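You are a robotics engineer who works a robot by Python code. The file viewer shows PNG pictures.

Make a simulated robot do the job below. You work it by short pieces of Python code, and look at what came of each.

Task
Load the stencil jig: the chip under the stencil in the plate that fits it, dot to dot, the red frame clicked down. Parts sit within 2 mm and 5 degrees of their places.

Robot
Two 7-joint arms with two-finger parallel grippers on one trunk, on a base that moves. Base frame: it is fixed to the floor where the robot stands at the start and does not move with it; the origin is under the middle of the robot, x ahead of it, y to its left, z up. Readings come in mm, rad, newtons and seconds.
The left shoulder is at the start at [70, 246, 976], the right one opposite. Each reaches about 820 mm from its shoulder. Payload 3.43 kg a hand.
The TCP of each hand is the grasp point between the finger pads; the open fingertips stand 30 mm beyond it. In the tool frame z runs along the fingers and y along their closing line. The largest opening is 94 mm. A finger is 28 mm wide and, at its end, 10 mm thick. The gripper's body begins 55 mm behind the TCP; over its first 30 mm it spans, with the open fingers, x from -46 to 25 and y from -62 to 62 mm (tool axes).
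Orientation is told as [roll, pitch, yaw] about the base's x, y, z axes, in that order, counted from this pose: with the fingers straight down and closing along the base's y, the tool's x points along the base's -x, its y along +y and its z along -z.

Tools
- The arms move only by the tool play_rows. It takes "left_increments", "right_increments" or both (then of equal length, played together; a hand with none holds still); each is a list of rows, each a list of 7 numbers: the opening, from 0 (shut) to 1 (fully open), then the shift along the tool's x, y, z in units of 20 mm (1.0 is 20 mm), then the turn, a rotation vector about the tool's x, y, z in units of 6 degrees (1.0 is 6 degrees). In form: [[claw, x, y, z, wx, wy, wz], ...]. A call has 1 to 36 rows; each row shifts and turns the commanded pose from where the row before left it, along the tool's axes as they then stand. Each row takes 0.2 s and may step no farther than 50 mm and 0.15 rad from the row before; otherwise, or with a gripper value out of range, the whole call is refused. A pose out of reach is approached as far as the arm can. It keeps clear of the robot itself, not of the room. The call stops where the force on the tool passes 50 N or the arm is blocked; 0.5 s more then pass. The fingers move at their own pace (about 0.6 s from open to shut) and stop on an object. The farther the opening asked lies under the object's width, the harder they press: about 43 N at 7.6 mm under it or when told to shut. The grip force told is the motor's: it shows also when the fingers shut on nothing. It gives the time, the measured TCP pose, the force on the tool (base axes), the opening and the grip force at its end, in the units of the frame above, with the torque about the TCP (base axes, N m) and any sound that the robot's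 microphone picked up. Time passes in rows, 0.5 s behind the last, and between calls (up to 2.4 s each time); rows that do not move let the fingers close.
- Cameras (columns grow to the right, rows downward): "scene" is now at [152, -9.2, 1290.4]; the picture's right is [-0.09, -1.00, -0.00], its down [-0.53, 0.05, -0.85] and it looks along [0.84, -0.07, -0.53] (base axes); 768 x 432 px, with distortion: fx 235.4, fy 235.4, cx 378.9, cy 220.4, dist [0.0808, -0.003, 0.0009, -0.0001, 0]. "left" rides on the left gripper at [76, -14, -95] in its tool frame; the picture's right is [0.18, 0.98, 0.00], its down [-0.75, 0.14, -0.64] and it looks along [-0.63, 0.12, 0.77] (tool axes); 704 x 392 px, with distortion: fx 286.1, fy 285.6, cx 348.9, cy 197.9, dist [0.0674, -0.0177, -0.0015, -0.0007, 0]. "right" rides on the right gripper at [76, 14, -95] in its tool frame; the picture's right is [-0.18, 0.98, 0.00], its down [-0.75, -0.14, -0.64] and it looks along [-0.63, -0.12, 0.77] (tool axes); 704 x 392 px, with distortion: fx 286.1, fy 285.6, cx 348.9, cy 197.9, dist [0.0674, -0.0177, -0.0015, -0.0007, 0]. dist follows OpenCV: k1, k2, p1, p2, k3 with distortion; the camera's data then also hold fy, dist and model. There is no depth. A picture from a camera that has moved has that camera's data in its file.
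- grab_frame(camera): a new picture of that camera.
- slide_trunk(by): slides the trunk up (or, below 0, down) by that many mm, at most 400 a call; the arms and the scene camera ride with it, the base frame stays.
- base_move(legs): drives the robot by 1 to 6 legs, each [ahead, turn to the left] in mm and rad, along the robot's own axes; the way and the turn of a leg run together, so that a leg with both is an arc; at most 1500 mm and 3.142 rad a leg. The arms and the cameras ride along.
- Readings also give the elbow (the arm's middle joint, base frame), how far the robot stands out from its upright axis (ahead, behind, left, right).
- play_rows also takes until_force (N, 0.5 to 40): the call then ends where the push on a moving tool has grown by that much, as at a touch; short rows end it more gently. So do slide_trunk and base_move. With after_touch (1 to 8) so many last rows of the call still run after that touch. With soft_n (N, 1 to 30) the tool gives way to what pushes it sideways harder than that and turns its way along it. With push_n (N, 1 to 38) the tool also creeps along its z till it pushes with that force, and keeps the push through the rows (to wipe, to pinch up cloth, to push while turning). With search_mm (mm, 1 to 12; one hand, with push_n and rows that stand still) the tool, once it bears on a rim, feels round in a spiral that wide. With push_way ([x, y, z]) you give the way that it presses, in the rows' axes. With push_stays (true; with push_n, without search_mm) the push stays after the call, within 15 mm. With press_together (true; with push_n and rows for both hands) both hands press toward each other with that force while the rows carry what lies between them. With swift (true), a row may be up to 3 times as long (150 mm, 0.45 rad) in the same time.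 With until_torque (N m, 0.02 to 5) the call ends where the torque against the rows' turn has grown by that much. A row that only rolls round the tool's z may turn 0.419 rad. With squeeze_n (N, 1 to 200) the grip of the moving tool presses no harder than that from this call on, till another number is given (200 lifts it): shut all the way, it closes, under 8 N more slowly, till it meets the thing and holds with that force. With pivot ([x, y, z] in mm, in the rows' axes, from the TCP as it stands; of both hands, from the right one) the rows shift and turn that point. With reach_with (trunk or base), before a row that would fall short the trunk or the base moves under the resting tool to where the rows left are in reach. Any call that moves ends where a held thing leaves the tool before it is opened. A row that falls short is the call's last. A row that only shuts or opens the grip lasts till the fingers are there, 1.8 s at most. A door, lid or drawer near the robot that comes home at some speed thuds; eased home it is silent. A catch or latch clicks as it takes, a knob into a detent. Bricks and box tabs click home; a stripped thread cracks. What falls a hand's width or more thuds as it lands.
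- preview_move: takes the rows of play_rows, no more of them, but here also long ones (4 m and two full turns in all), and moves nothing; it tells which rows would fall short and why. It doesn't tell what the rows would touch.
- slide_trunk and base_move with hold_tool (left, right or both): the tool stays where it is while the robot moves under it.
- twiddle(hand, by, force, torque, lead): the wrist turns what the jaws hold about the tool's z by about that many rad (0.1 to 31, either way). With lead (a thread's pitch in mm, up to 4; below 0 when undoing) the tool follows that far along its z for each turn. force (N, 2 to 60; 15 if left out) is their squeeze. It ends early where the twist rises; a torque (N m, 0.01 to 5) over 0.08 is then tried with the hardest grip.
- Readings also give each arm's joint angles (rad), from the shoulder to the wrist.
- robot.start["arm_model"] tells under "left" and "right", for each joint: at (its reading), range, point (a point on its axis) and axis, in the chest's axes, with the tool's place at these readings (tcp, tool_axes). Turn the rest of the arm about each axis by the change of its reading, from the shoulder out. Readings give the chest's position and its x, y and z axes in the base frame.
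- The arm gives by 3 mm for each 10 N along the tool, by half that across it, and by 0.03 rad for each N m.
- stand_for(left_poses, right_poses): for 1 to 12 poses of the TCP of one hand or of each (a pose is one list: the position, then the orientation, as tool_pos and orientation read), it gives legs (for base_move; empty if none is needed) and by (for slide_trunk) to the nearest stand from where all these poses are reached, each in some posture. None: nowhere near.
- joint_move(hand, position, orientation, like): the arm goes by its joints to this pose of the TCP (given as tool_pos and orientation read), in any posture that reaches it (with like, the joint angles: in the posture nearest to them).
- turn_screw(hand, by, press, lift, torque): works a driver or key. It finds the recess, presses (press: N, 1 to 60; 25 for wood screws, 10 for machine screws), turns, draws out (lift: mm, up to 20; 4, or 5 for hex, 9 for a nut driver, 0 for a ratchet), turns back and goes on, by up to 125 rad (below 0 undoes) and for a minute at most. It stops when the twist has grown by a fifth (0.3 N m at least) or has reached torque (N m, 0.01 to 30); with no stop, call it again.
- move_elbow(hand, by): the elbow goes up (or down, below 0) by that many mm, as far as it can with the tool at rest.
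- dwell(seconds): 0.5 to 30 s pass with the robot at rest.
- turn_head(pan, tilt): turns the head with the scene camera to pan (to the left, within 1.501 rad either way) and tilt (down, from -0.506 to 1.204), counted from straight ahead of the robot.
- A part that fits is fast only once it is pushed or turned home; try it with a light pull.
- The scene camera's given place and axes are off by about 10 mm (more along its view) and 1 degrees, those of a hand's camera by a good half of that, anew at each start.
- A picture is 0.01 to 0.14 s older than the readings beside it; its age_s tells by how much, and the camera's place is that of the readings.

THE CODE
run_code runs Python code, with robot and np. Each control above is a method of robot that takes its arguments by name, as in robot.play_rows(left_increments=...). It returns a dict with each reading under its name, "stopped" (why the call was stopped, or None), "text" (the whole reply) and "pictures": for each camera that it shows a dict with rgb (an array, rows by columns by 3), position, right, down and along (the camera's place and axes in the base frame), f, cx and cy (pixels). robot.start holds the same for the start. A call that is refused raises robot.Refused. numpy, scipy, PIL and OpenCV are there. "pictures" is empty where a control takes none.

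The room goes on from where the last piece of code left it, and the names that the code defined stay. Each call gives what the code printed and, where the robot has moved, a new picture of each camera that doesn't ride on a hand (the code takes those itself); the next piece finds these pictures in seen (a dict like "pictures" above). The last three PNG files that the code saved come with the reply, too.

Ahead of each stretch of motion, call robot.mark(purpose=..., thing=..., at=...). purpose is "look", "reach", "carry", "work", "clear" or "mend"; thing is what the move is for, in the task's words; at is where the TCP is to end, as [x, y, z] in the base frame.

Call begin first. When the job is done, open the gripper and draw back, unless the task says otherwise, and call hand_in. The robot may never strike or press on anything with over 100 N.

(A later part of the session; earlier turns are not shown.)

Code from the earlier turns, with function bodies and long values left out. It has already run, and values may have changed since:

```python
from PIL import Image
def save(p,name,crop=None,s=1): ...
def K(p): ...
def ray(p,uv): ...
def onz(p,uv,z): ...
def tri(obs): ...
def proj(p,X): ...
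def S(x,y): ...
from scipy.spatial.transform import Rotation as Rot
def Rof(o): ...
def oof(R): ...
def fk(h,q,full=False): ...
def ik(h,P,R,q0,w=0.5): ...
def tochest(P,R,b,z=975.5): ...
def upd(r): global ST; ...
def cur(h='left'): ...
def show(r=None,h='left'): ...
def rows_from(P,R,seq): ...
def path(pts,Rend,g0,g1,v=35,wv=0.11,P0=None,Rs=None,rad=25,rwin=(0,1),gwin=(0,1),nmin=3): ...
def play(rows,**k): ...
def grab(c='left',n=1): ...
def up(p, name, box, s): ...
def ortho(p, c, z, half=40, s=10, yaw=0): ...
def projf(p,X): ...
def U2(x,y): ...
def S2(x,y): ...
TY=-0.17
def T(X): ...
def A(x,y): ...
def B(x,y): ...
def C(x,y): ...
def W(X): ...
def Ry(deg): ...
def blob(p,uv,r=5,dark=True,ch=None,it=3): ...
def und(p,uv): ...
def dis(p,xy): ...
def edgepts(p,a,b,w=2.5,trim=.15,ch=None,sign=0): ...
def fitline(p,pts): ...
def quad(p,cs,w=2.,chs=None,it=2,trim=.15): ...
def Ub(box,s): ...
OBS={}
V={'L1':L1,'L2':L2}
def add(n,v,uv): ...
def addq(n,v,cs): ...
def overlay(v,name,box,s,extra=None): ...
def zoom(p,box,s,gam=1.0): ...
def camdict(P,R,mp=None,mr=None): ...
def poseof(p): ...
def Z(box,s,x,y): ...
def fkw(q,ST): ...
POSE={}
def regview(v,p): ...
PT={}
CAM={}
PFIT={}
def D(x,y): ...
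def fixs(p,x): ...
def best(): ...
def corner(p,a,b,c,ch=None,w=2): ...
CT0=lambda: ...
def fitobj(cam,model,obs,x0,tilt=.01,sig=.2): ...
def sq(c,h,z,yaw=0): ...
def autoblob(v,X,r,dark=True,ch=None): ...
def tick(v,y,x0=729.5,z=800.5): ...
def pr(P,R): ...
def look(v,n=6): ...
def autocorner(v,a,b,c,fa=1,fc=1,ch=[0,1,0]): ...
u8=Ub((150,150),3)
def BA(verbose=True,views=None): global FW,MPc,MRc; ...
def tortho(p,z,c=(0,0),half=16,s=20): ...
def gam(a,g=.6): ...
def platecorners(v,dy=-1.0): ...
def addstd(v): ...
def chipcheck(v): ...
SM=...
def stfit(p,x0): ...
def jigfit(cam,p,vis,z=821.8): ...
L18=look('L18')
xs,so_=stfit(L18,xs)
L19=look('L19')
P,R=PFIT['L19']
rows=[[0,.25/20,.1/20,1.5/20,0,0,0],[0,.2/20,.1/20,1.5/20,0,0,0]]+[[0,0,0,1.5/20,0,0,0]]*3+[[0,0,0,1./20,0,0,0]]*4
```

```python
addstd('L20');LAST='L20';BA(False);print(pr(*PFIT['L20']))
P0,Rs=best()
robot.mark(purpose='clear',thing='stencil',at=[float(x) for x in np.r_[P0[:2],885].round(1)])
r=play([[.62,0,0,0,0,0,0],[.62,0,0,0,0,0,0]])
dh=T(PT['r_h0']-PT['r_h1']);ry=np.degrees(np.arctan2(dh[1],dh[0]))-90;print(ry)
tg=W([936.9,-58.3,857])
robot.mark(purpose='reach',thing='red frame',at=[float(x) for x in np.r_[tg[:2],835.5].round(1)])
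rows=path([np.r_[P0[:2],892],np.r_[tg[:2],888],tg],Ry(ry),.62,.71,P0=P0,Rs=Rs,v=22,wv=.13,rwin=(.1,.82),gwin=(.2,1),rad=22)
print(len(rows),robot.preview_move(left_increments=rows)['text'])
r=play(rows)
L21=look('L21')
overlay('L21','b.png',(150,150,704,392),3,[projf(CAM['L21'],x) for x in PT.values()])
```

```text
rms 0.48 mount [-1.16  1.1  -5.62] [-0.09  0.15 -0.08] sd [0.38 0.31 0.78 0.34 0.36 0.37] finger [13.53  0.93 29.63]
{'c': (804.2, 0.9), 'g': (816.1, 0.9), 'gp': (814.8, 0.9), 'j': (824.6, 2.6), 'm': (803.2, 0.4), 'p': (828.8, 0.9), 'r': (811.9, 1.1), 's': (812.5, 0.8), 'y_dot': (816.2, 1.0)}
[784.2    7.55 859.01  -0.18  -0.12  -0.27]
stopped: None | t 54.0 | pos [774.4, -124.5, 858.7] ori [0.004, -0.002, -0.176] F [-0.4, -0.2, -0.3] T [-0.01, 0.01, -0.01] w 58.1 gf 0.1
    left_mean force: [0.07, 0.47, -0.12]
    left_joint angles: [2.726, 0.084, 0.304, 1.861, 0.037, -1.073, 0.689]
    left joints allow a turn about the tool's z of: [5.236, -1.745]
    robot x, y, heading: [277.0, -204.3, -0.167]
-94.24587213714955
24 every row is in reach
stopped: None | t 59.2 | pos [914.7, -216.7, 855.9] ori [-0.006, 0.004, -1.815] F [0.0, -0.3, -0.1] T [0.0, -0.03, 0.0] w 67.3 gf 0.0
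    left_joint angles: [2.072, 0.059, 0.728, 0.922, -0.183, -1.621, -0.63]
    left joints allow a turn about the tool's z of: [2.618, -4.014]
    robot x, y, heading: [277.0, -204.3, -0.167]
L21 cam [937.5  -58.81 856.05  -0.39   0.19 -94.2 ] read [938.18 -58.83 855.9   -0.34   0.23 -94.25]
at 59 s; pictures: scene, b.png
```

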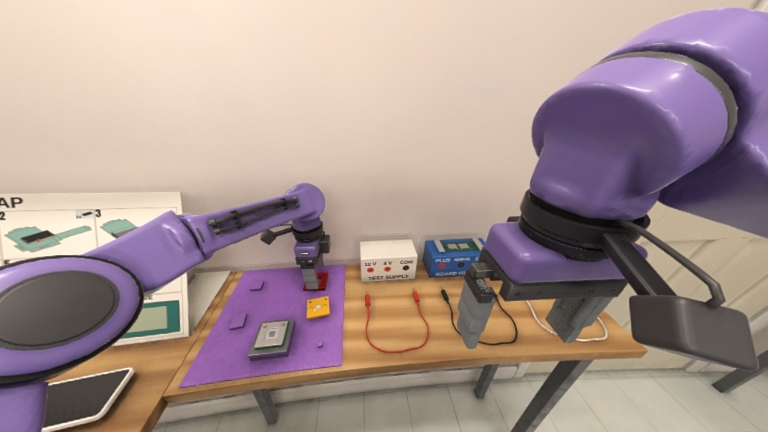

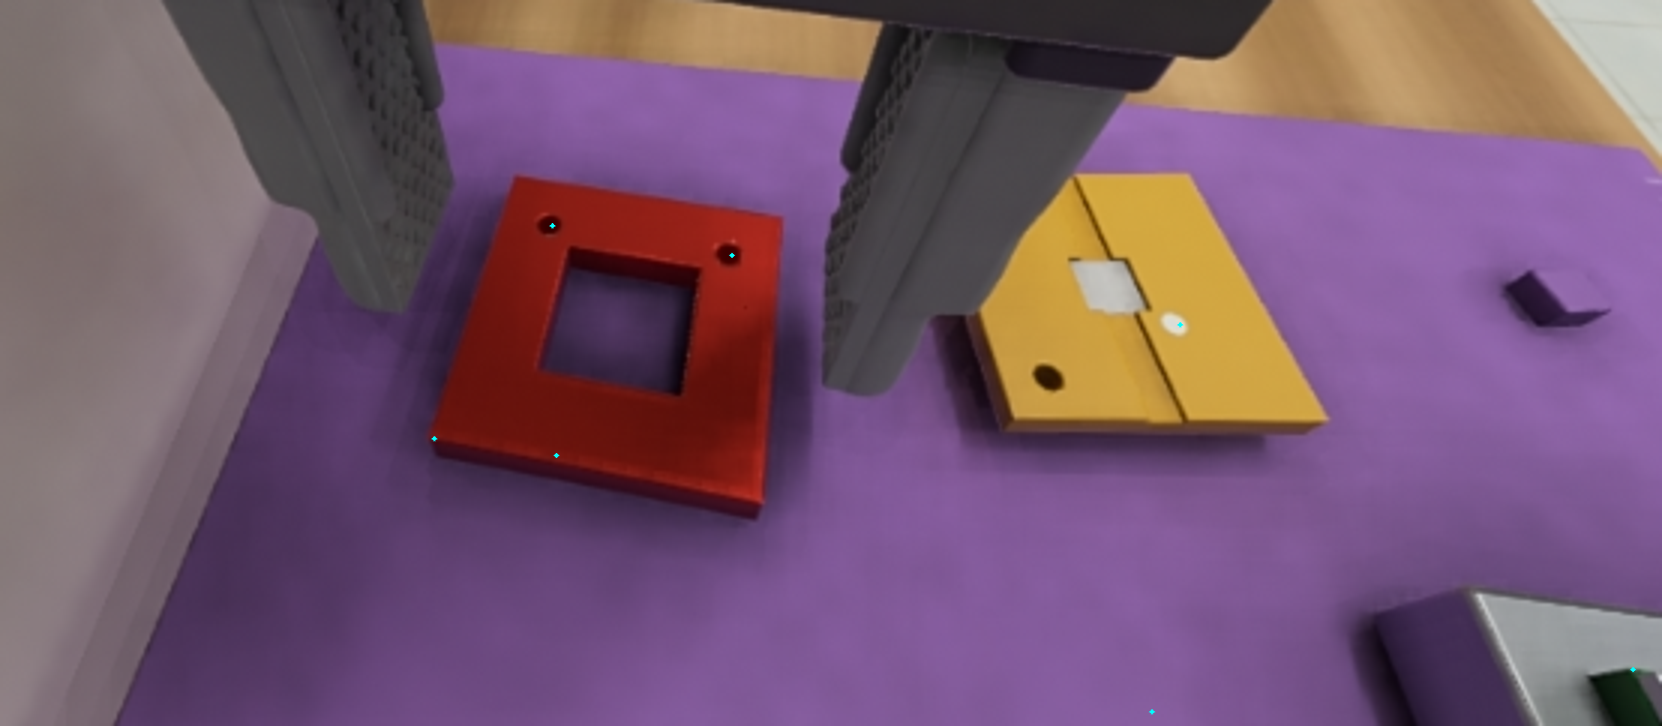

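```python
RCH=[1,0,-1]
add('r_h0','L21',blob(L21,u8(549,224),7,True,[1,0,0]));add('r_h1','L21',blob(L21,u8(729,254),7,True,[1,0,0]))
add('y_dot','L21',blob(L21,u8(1174,324),7,False,[0,0,1]))
rq=quad(L21,[u8(515,177),u8(783,217),u8(763,503),u8(432,436)],1.5,chs=[RCH,RCH,[1,0,0],RCH]);add('r_c0','L21',rq[3])
LAST='L21';BA(False);print(pr(*PFIT['L21']))
P,R=PFIT['L21'];zt=PT['r_h0'][2]
for uv in list(rq)+[OBS['r_h0']['L21'],OBS['r_h1']['L21']]:
    X=onz(CAM['L21'],uv,zt);print(T(X).round(2),(R.T@(X-P)).round(2))
Image.fromarray(gam(tortho(L21,P[2]-zt,half=36,s=14),.7)).save('a.png')
S3=grab('scene',6);save(S3,'b.png',(235,305,310,370),12)
Image.fromarray(gam(ortho(CAM['L21'],W([852,-75.4,0]),PT['y_dot'][2],30,12,TY+np.radians(9)),.9)).save('c.png')
```

```text
rms 0.48 mount [-1.13  1.06 -5.56] [-0.09  0.13 -0.1 ] sd [0.34 0.29 0.77 0.31 0.34 0.35] finger [13.53  0.93 29.67]
{'c': (804.1, 0.9), 'g': (816.1, 0.9), 'gp': (814.7, 0.9), 'j': (824.5, 2.6), 'm': (803.1, 0.4), 'p': (828.6, 0.9), 'r': (811.9, 1.0), 's': (812.4, 0.8), 'y_dot': (816.0, 0.9)}
[937.17 -58.73 856.09  -0.37   0.21 -94.23]
[962.75 -88.15 811.88] [-27.62  27.96  43.94]
[907.05 -83.99 811.88] [-27.58 -27.89  44.3 ]
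[911.02 -28.65 811.88] [ 27.9  -28.01  44.5 ]
[966.83 -32.55 811.88] [28.13 27.94 44.14]
[953.49 -76.58 811.88] [-16.76  17.88  44.04]
[917.62 -73.86 811.88] [-16.7  -18.1   44.28]
at 59 s; pictures: a.png, b.png, c.png
```

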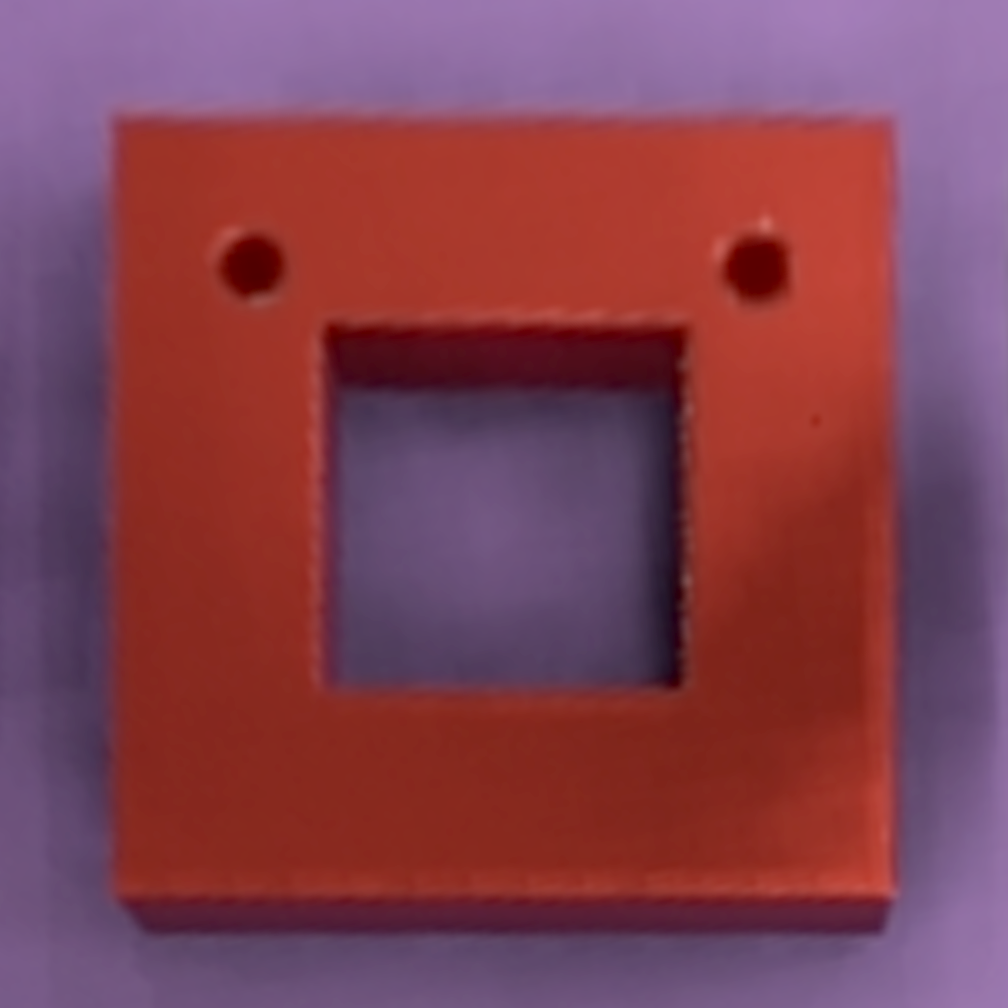

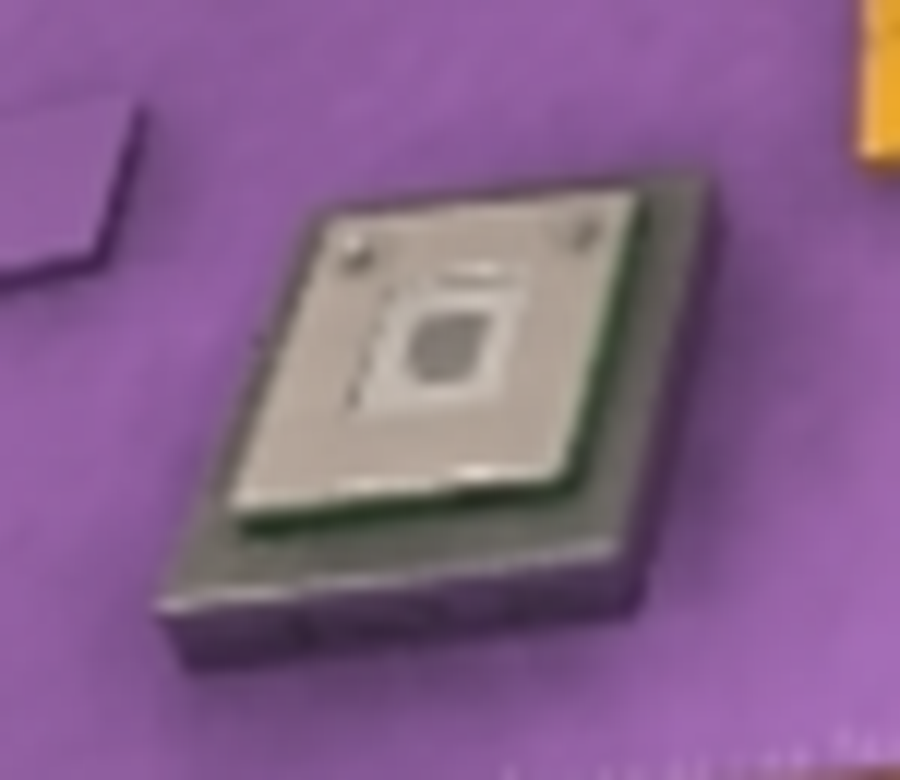

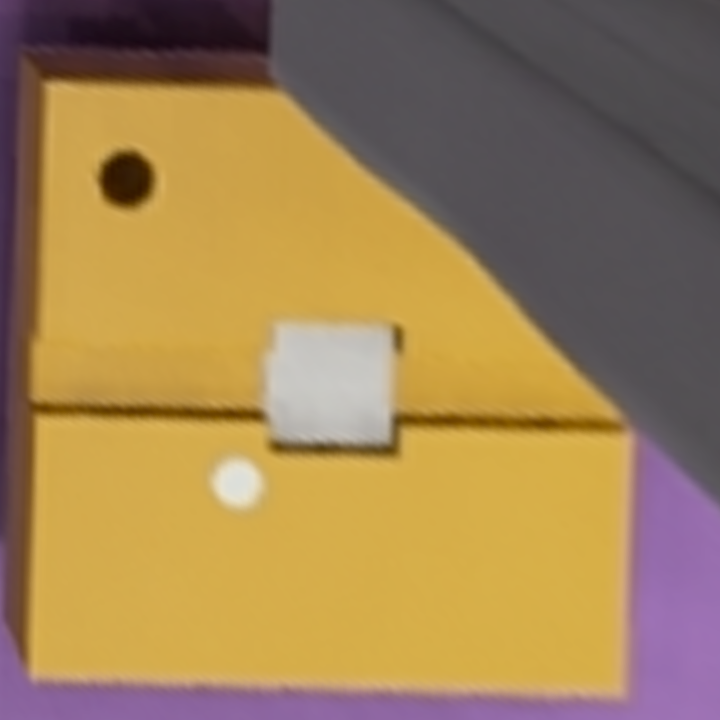

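```python
P0,Rs=best()
rows=path([W([936.6,-58.3,836])],Ry(ry),.71,.68,P0=P0,Rs=Rs,v=7)
rows+=[[.68,0,0,0,0,0,0],[0,0,0,0,0,0,0],[0,0,0,0,0,0,0]]
r=play(rows,squeeze_n=40)
L22=look('L22')
RM={'hL':(-16.85,18,0),'hR':(-16.85,-18,0),'c0':(-27.75,27.95,0),'c1':(-27.75,-27.95,0),'c2':(27.95,-27.95,0),'c3':(27.95,27.95,0)}
def rfit(p,x0):
    c=CT0();pp=lambda q:projf(c,np.array(q)+x0[:3])[0]
    o={n:blob(p,pp(RM[n]),8,True,[1,0,0]) for n in('hL','hR')}
    def cn(a,b,c_,ch1,ch2):
        l1=fitline(p,edgepts(p,pp(a),pp(b),2,.1,ch1));l2=fitline(p,edgepts(p,pp(b),pp(c_),2,.1,ch2));x=np.cross(l1,l2);return dis(p,x[:2]/x[2])[0]
    o['c0']=cn((-15,28,0),RM['c0'],(-27.75,-20,0),RCH,RCH)
    o['c2']=cn((14,-28,0),RM['c2'],RM['c3'],RCH,[1,0,0])
    o['c3']=cn(RM['c2'],RM['c3'],(14,28,0),[1,0,0],RCH)
    return fitobj(c,RM,o,x0),o
xr,ro=rfit(L22,np.array([0,0,23.5,0,0,0.]))
overlay(L22,'a.png',(250,170,480,330),6,list(ro.values()))
```

```text
stopped: None | t 61.2 | pos [911.5, -216.5, 836.4] ori [0.004, 0.004, -1.815] F [-1.0, -0.2, 0.0] T [0.0, -0.02, -0.03] w 54.9 gf 42.8
    left_mean force: [-0.16, -0.21, 0.09]
    left_joint angles: [2.059, 0.066, 0.71, 0.965, -0.222, -1.545, -0.646]
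    left joints allow a turn about the tool's z of: [2.618, -4.014]
    robot x, y, heading: [277.0, -204.3, -0.167]
L22 cam [935.92 -58.98 837.13   0.22   0.09 -94.29] read [934.99 -59.17 836.4    0.23   0.23 -94.25]
pos [ 0.24  0.11 23.87] rot deg [ 0.49 -0.1   0.08] sd [0.11 0.05 0.2 ] [0.29 0.22 0.11] res px [-0.06 -0.06  0.22  0.16  0.07 -0.07 -0.1  -0.22 -0.08  0.2 ]
at 61 s; pictures: scene, a.png
```

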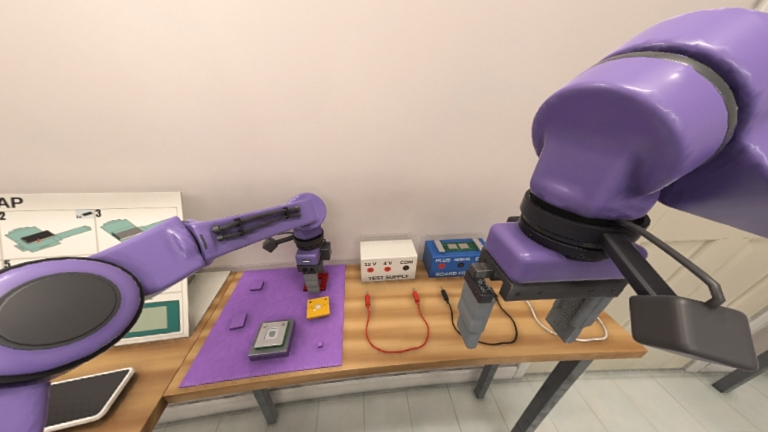

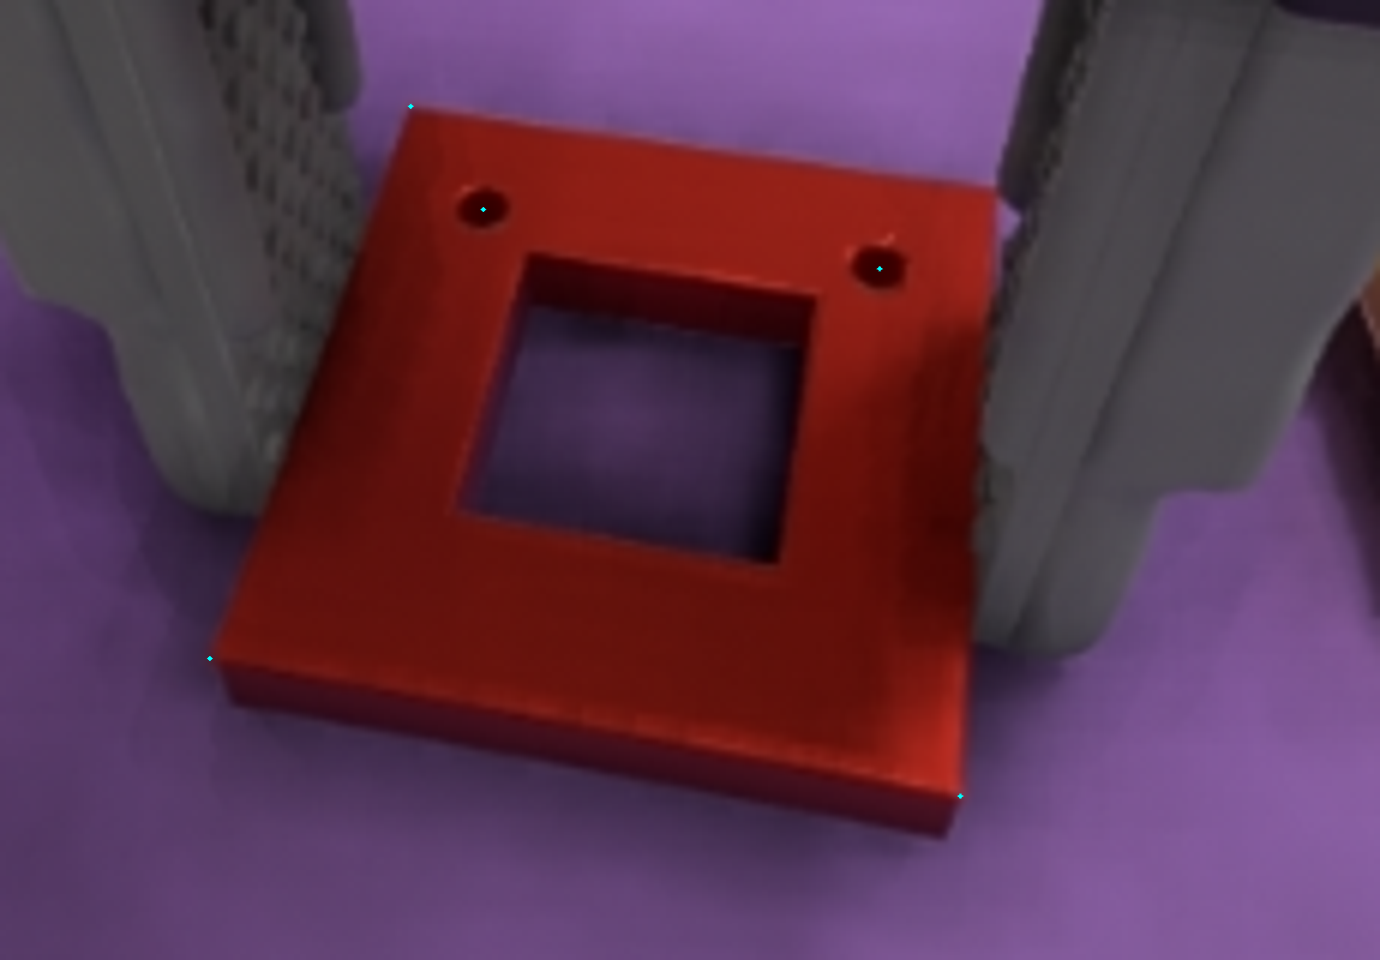

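```python
tgt=W([784.4,7.2,874])
robot.mark(purpose='carry',thing='red frame',at=[float(x) for x in W([784.2,7.2,864.3]).round(1)])
P0,Rs=POSE.pop('L22')
rows=path([np.r_[P0[:2],884],np.r_[tgt[:2],892],tgt],Ry(-0.3),0,0,P0=P0,Rs=Rs,v=22,wv=.135,rwin=(.2,.92),rad=30)
print(len(rows),robot.preview_move(left_increments=rows)['text'])
r=play(rows)
L23=look('L23')
xr,ro=rfit(L23,xr)
overlay('L23','b.png',(220,160,500,380),5,[projf(CAM['L23'],x) for x in PT.values()]+[projf(CAM['L23'],sq((783.9,6.9),25,828.8,-.34))])
```

```text
23 every row is in reach
stopped: None | t 66.4 | pos [775.1, -123.1, 873.3] ori [0.001, -0.003, -0.177] F [0.0, -0.4, -0.7] T [0.03, 0.03, 0.0] w 54.9 gf 43.2
    left_joint angles: [2.747, 0.106, 0.316, 1.85, 0.035, -1.119, 0.71]
    left joints allow a turn about the tool's z of: [5.236, -1.745]
    robot x, y, heading: [277.0, -204.3, -0.167]
L23 cam [784.6    7.5  872.97   0.08  -0.34  -0.46] read [784.75   9.81 873.3    0.06  -0.17  -0.4 ]
pos [ 0.14  0.13 24.08] rot deg [ 0.34 -0.4   0.1 ] sd [0.11 0.05 0.2 ] [0.29 0.22 0.11] res px [-0.2  -0.02  0.18 -0.02  0.05  0.02 -0.08 -0.02  0.06  0.03]
at 66 s; pictures: scene, b.png
```

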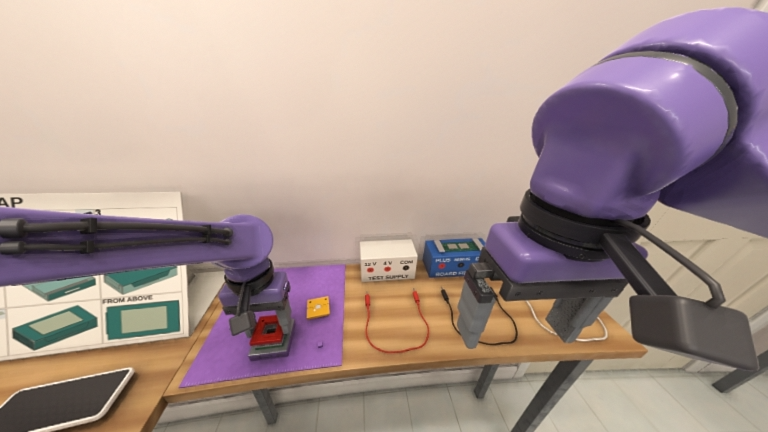

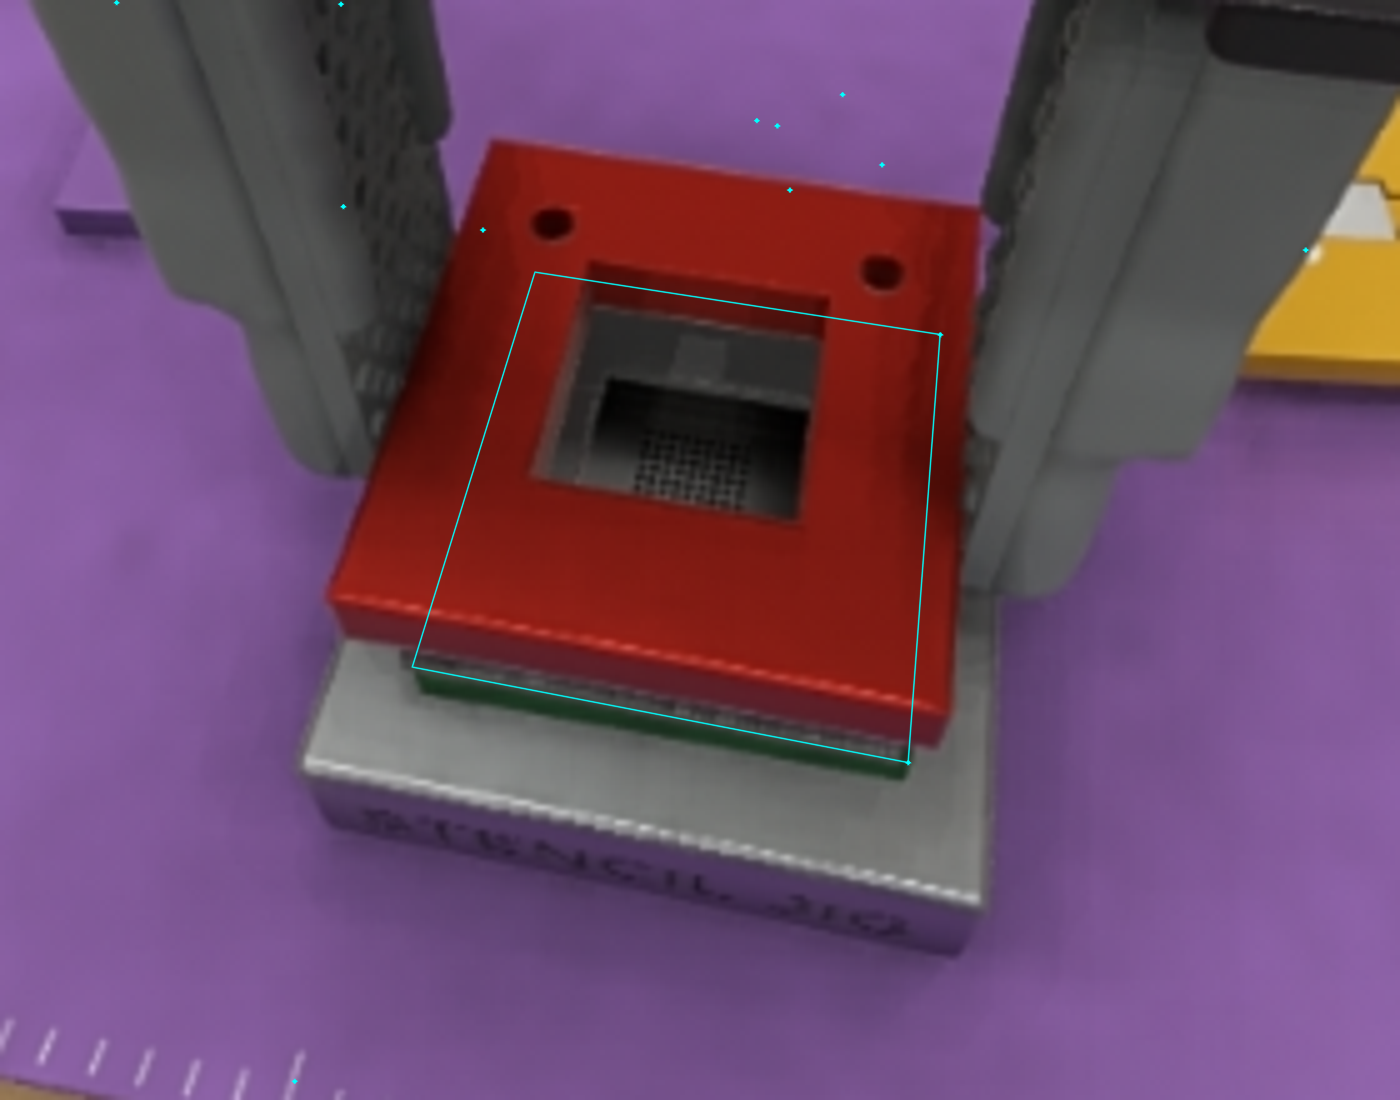

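```python
def loc(v,vis=(690,730)):
    for k,y in enumerate((137.6,87.6)): add('mat_t%d'%k,v,tick(v,y,726.8,803.3)[0])
    BA(False);j=jigfit(CAM[v],V[v],vis);print(pr(*PFIT[v]),j)
    P,R=PFIT[v];off=np.array([749.45-j['xn'],7.55-j['yc'],0])
    for n in('hL','hR'): print(n,(T(P+R@(xr[:3]+Rot.from_rotvec(xr[3:]).apply(RM[n])+[0,0,8.8]))+off).round(2))
LAST='L23';loc('L23')
Image.fromarray(np.hstack([ortho(CAM[v],W([765,7.3,0]),823,42,8,TY)[200:] for v in('L18','L23')])).save('a.png')
```

```text
rms 0.47 mount [-1.13  1.06 -5.56] [-0.09  0.13 -0.1 ] sd [0.34 0.29 0.76 0.31 0.34 0.35] finger [13.53  0.93 29.67]
{'c': (804.1, 0.9), 'g': (816.1, 0.9), 'gp': (814.8, 0.9), 'j': (824.5, 2.6), 'm': (803.2, 0.4), 'p': (828.6, 0.9), 'r': (811.9, 1.0), 's': (812.5, 0.8), 'y_dot': (816.0, 0.9)}
[784.47   8.11 872.98   0.06  -0.25  -0.42] {'xn': 749.35, 'yc': 7.55, 'w': 69.8, 'yaw': -0.29}
hL [801.6   26.12 840.2 ]
hR [801.27  -9.88 840.38]
at 66 s; pictures: a.png
```

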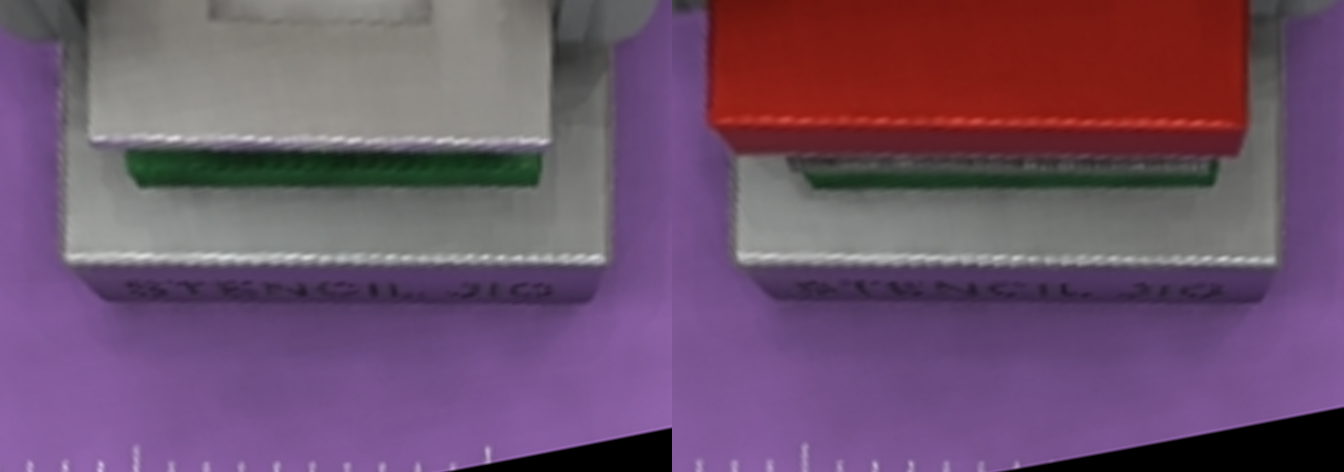

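```python
rows=[[0,.5/20,-.4/20,1.0/20,0,0,0],[0,.4/20,-.3/20,1.3/20,0,0,0]]+[[0,0,0,1.4/20,0,0,0]]*4+[[0,0,0,1./20,0,0,0]]*4
r=play(rows,until_force=5)
L24=look('L24');LAST='L24'
xr,ro=rfit(L24,xr);loc('L24')
overlay('L24','b.png',(220,160,500,380),5)
```

```text
stopped: stopped in row 8 (left hand): the force on the tool changed by as much as was asked; the commanded pose now lies on the row's line, as far along as the tool got | t 68.5 | pos [774.5, -125.0, 864.3] ori [0.003, 0.001, -0.177] F [0.4, -0.4, 0.0] T [0.04, 0.08, -0.02] w 54.9 gf 42.7
    left_joint angles: [2.731, 0.099, 0.314, 1.857, 0.028, -1.096, 0.707]
    left joints allow a turn about the tool's z of: [5.236, -1.745]
    robot x, y, heading: [277.0, -204.3, -0.167]
    heard: snap
    stopped in row 8 (left hand): the force on the tool changed by as much as was asked; the commanded pose now lies on the row's line, as far along as the tool got
L24 cam [783.05   6.91 864.43   0.11  -0.08  -0.42] read [784.48   7.83 864.3    0.17   0.06  -0.4 ]
pos [ 0.23  0.13 23.91] rot deg [ 0.5  -0.18  0.19] sd [0.11 0.05 0.2 ] [0.29 0.22 0.11] res px [-0.21 -0.02  0.13 -0.02  0.14  0.02 -0.05 -0.04  0.01  0.06]
rms 0.47 mount [-1.13  1.07 -5.56] [-0.09  0.13 -0.1 ] sd [0.34 0.29 0.76 0.31 0.34 0.34] finger [13.53  0.93 29.67]
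{'c': (804.1, 0.9), 'g': (816.1, 0.8), 'gp': (814.7, 0.9), 'j': (824.5, 2.6), 'm': (803.2, 0.4), 'p': (828.6, 0.9), 'r': (811.9, 1.0), 's': (812.4, 0.8), 'y_dot': (816.0, 0.9)}
[783.84   7.14 864.38   0.14  -0.01  -0.41] {'xn': 749.22, 'yc': 7.5, 'w': 69.7, 'yaw': -0.16}
hL [800.89  25.22 831.61]
hR [800.51 -10.78 831.83]
at 69 s; pictures: scene, b.png
```

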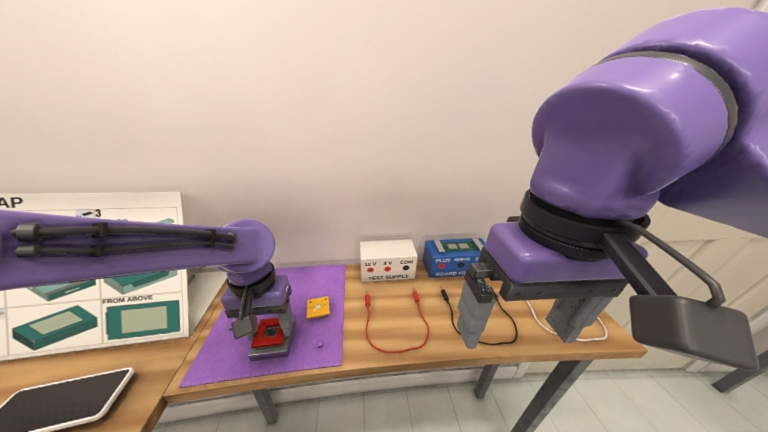

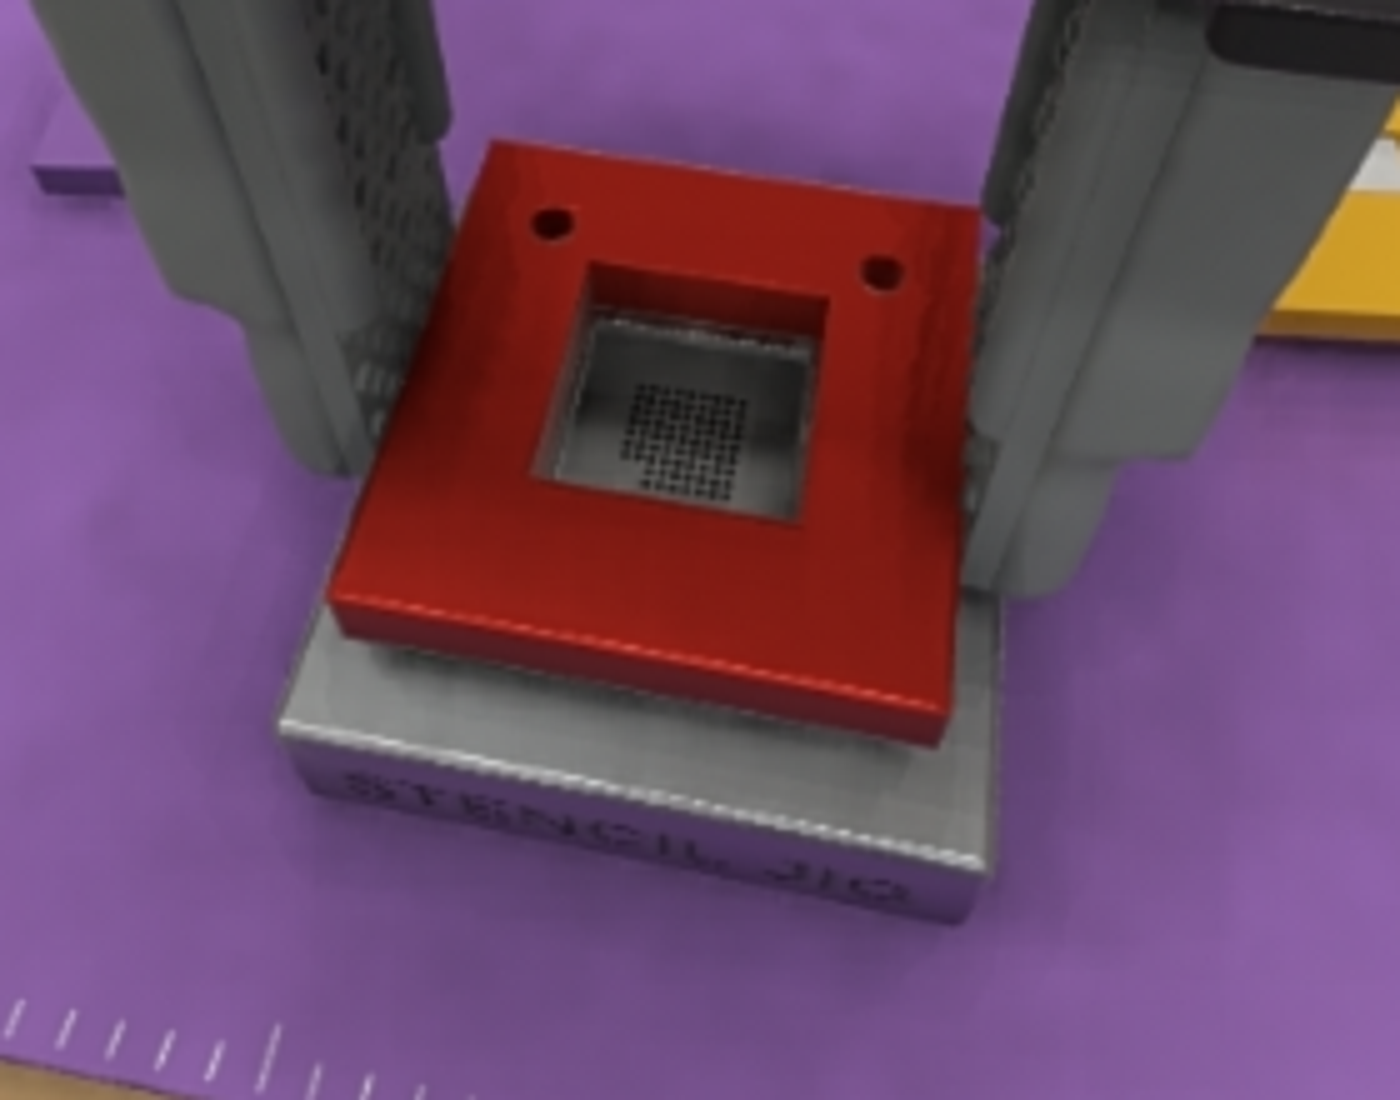

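```python
robot.mark(purpose='work',thing='red frame',at=[float(x) for x in PFIT['L24'][0].round(1)])
r=play([[0,0,0,1.1/20,0,0,0]]*3+[[0,0,0,0,0,0,0]]*2)
L25=look('L25');LAST='L25'
xr,ro=rfit(L25,xr);loc('L25')
```

```text
stopped: None | t 69.6 | pos [774.5, -125.0, 864.3] ori [0.001, 0.001, -0.177] F [0.2, -1.1, 4.8] T [0.13, 0.18, 0.04] w 54.9 gf 42.8
    left_mean force: [0.15, -0.91, 4.79]
    left_joint angles: [2.731, 0.101, 0.314, 1.855, 0.028, -1.094, 0.705]
    left joints allow a turn about the tool's z of: [5.236, -1.745]
    robot x, y, heading: [277.0, -204.3, -0.167]
L25 cam [783.07   6.89 864.44   0.1   -0.09  -0.42] read [784.48   7.83 864.3    0.06   0.06  -0.4 ]
pos [ 0.22  0.13 23.92] rot deg [ 0.49 -0.17  0.19] sd [0.11 0.05 0.2 ] [0.29 0.22 0.11] res px [-0.21 -0.03  0.15 -0.    0.12  0.03 -0.06 -0.05  0.02  0.06]
rms 0.47 mount [-1.13  1.07 -5.56] [-0.09  0.13 -0.09] sd [0.34 0.29 0.75 0.31 0.34 0.34] finger [13.53  0.93 29.67]
{'c': (804.0, 0.9), 'g': (816.1, 0.8), 'gp': (814.7, 0.9), 'j': (824.5, 2.6), 'm': (803.1, 0.4), 'p': (828.6, 0.9), 'r': (811.9, 1.0), 's': (812.4, 0.7), 'y_dot': (816.0, 0.9)}
[783.82   7.19 864.44   0.08  -0.02  -0.42] {'xn': 749.23, 'yc': 7.55, 'w': 69.8, 'yaw': -0.18}
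hL [800.86  25.19 831.64]
hR [800.48 -10.81 831.9 ]
at 70 s; pictures: scene
```

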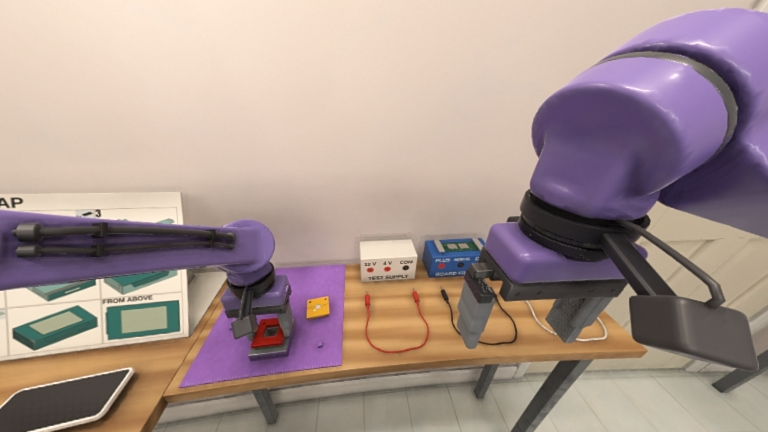

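```python
r=play([[0,0,0,0,0,0,0]]*4,push_n=12)
L26=look('L26');POSE.pop('L26')
```

```text
stopped: None | t 70.6 | pos [774.5, -125.0, 864.3] ori [0.003, 0.0, -0.177] F [1.2, -1.6, 11.3] T [0.13, 0.3, -0.02] w 54.9 gf 43.3
    left_mean force: [0.06, -1.32, 9.25]
    left_joint angles: [2.728, 0.101, 0.314, 1.854, 0.028, -1.094, 0.703]
    left joints allow a turn about the tool's z of: [5.236, -1.745]
    robot x, y, heading: [277.0, -204.3, -0.167]
L26 cam [783.01   6.87 864.47   0.1   -0.11  -0.42] read [784.48   7.83 864.3    0.17   0.    -0.4 ]
at 71 s; pictures: scene
```

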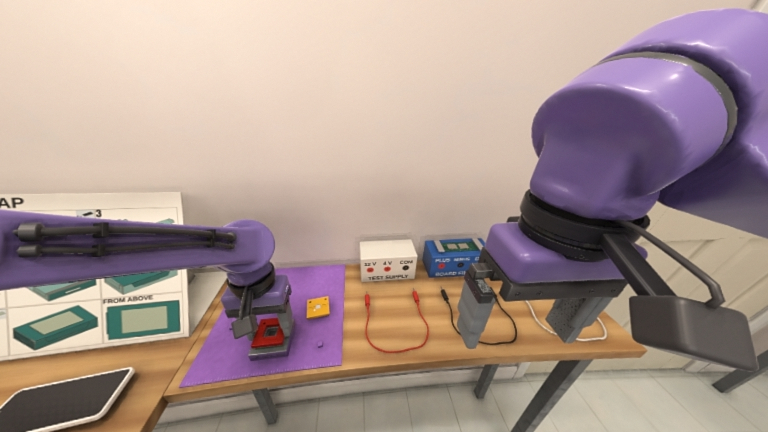

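```python
r=upd(robot.dwell(seconds=0.5));show(r)
f=r['left_mean force'][2] if 'left_mean force' in r else r['left_wrist_force'][2]
d=max(0,f)*0.3+1.2;print(f,d)
r=play([[0,0,0,-d/3/20,0,0,0]]*3+[[0,0,0,0,0,0,0]]*3)
L27=look('L27');POSE.pop('L27')
```

```text
stopped: None | t 71.1 | pos [774.5, -125.0, 864.3] ori [0.003, 0.001, -0.177] F [-0.9, -0.8, 12.5] T [0.08, 0.23, 0.0] w 54.9 gf 43.3
    left_mean force: [0.62, -1.21, 11.96]
    left_joint angles: [2.728, 0.101, 0.314, 1.854, 0.028, -1.096, 0.703]
    robot x, y, heading: [277.0, -204.3, -0.167]
11.96 4.788
stopped: None | t 72.4 | pos [774.5, -125.0, 864.3] ori [0.001, 0.001, -0.177] F [0.1, -1.9, 0.8] T [0.03, 0.1, -0.04] w 54.9 gf 42.8
    left_mean force: [-0.28, -2.5, 0.52]
    left_joint angles: [2.733, 0.101, 0.314, 1.857, 0.03, -1.094, 0.703]
    left joints allow a turn about the tool's z of: [5.236, -1.745]
    robot x, y, heading: [277.0, -204.3, -0.167]
L27 cam [782.97   6.94 864.45   0.09  -0.1   -0.43] read [784.48   7.83 864.3    0.06   0.06  -0.4 ]
at 72 s; pictures: scene
```

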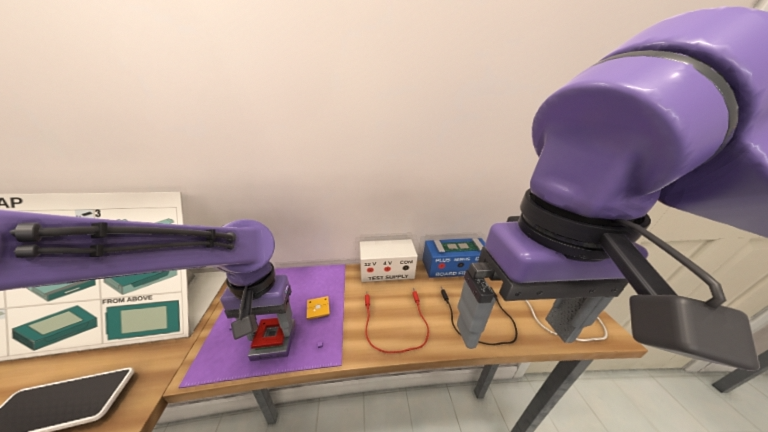

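```python
r=play([[0,0,0,-.65/20,0,0,0]]*2+[[0,0,0,0,0,0,0]]*3)
L28=look('L28');LAST='L28';xr,ro=rfit(L28,xr);loc('L28')
```

```text
stopped: None | t 73.5 | pos [774.5, -125.0, 864.3] ori [0.001, 0.001, -0.177] F [-3.9, -2.9, -2.2] T [0.02, 0.05, 0.03] w 54.9 gf 43.0
    left_mean force: [-1.8, -2.5, -2.14]
    left_joint angles: [2.731, 0.099, 0.314, 1.857, 0.03, -1.096, 0.703]
    left joints allow a turn about the tool's z of: [5.236, -1.745]
    robot x, y, heading: [276.9, -204.3, -0.167]
L28 cam [783.03   6.96 864.42   0.09  -0.07  -0.43] read [784.48   7.83 864.3    0.06   0.06  -0.4 ]
pos [ 0.2   0.13 23.94] rot deg [ 0.48 -0.19  0.19] sd [0.11 0.05 0.2 ] [0.29 0.22 0.11] res px [-0.22 -0.04  0.14 -0.    0.13  0.04 -0.06 -0.05  0.02  0.06]
rms 0.46 mount [-1.13  1.07 -5.56] [-0.09  0.13 -0.09] sd [0.34 0.29 0.75 0.31 0.34 0.34] finger [13.53  0.93 29.66]
{'c': (804.0, 0.9), 'g': (816.1, 0.8), 'gp': (814.7, 0.9), 'j': (824.5, 2.6), 'm': (803.1, 0.4), 'p': (828.6, 0.9), 'r': (811.8, 1.0), 's': (812.4, 0.7), 'y_dot': (816.0, 0.9)}
[783.8    7.22 864.41   0.07  -0.01  -0.42] {'xn': 749.19, 'yc': 7.55, 'w': 69.8, 'yaw': -0.14}
hL [800.9   25.21 831.6 ]
hR [800.52 -10.79 831.85]
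at 74 s; pictures: scene
```

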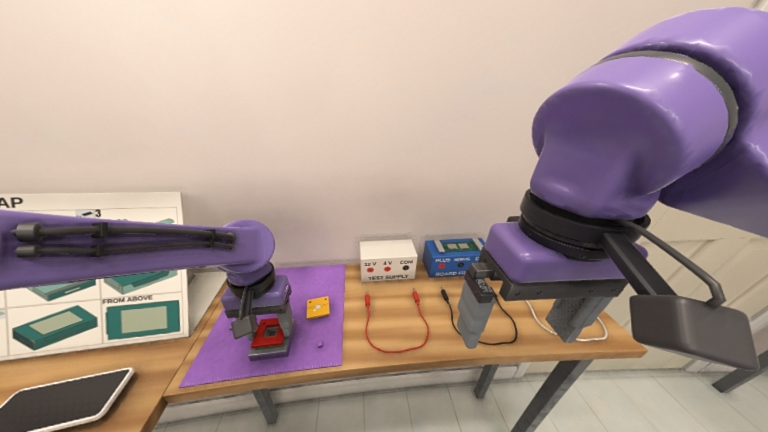

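```python
P0,Rs=best();tg=W([765,15,975])
robot.mark(purpose='clear',thing='red frame',at=[float(x) for x in tg.round(1)])
rows=[[0,0,0,.9/20,0,0,0],[.8,0,0,0,0,0,0],[.8,0,0,0,0,0,0]]
rows+=path([np.r_[P0[:2],915],tg],Ry(-0.3),.8,1,P0=P0,Rs=Rs,v=22,gwin=(.2,1))
print(robot.preview_move(left_increments=rows)['text'])
r=play(rows)
L29=look('L29');S4=grab('scene',8)
Image.fromarray(zoom(L29,(300,180,460,340),7,.8)).save('a.png')
save(S4,'b.png',(200,260,360,385),7)
```

```text
every row is in reach
stopped: None | t 76.2 | pos [755.2, -114.5, 974.1] ori [0.001, 0.0, -0.177] F [-0.3, 0.9, -0.2] T [0.0, 0.0, 0.0] w 93.7 gf 0.0
    left_joint angles: [2.95, 0.148, 0.328, 1.796, 0.197, -1.442, 0.785]
    left joints allow a turn about the tool's z of: [5.411, -2.269]
    robot x, y, heading: [277.0, -204.3, -0.167]
L29 cam [762.68  15.53 975.33   0.13   0.    -0.36] read [763.68  14.92 974.1    0.06   0.    -0.4 ]
at 76 s; pictures: scene, a.png, b.png
```

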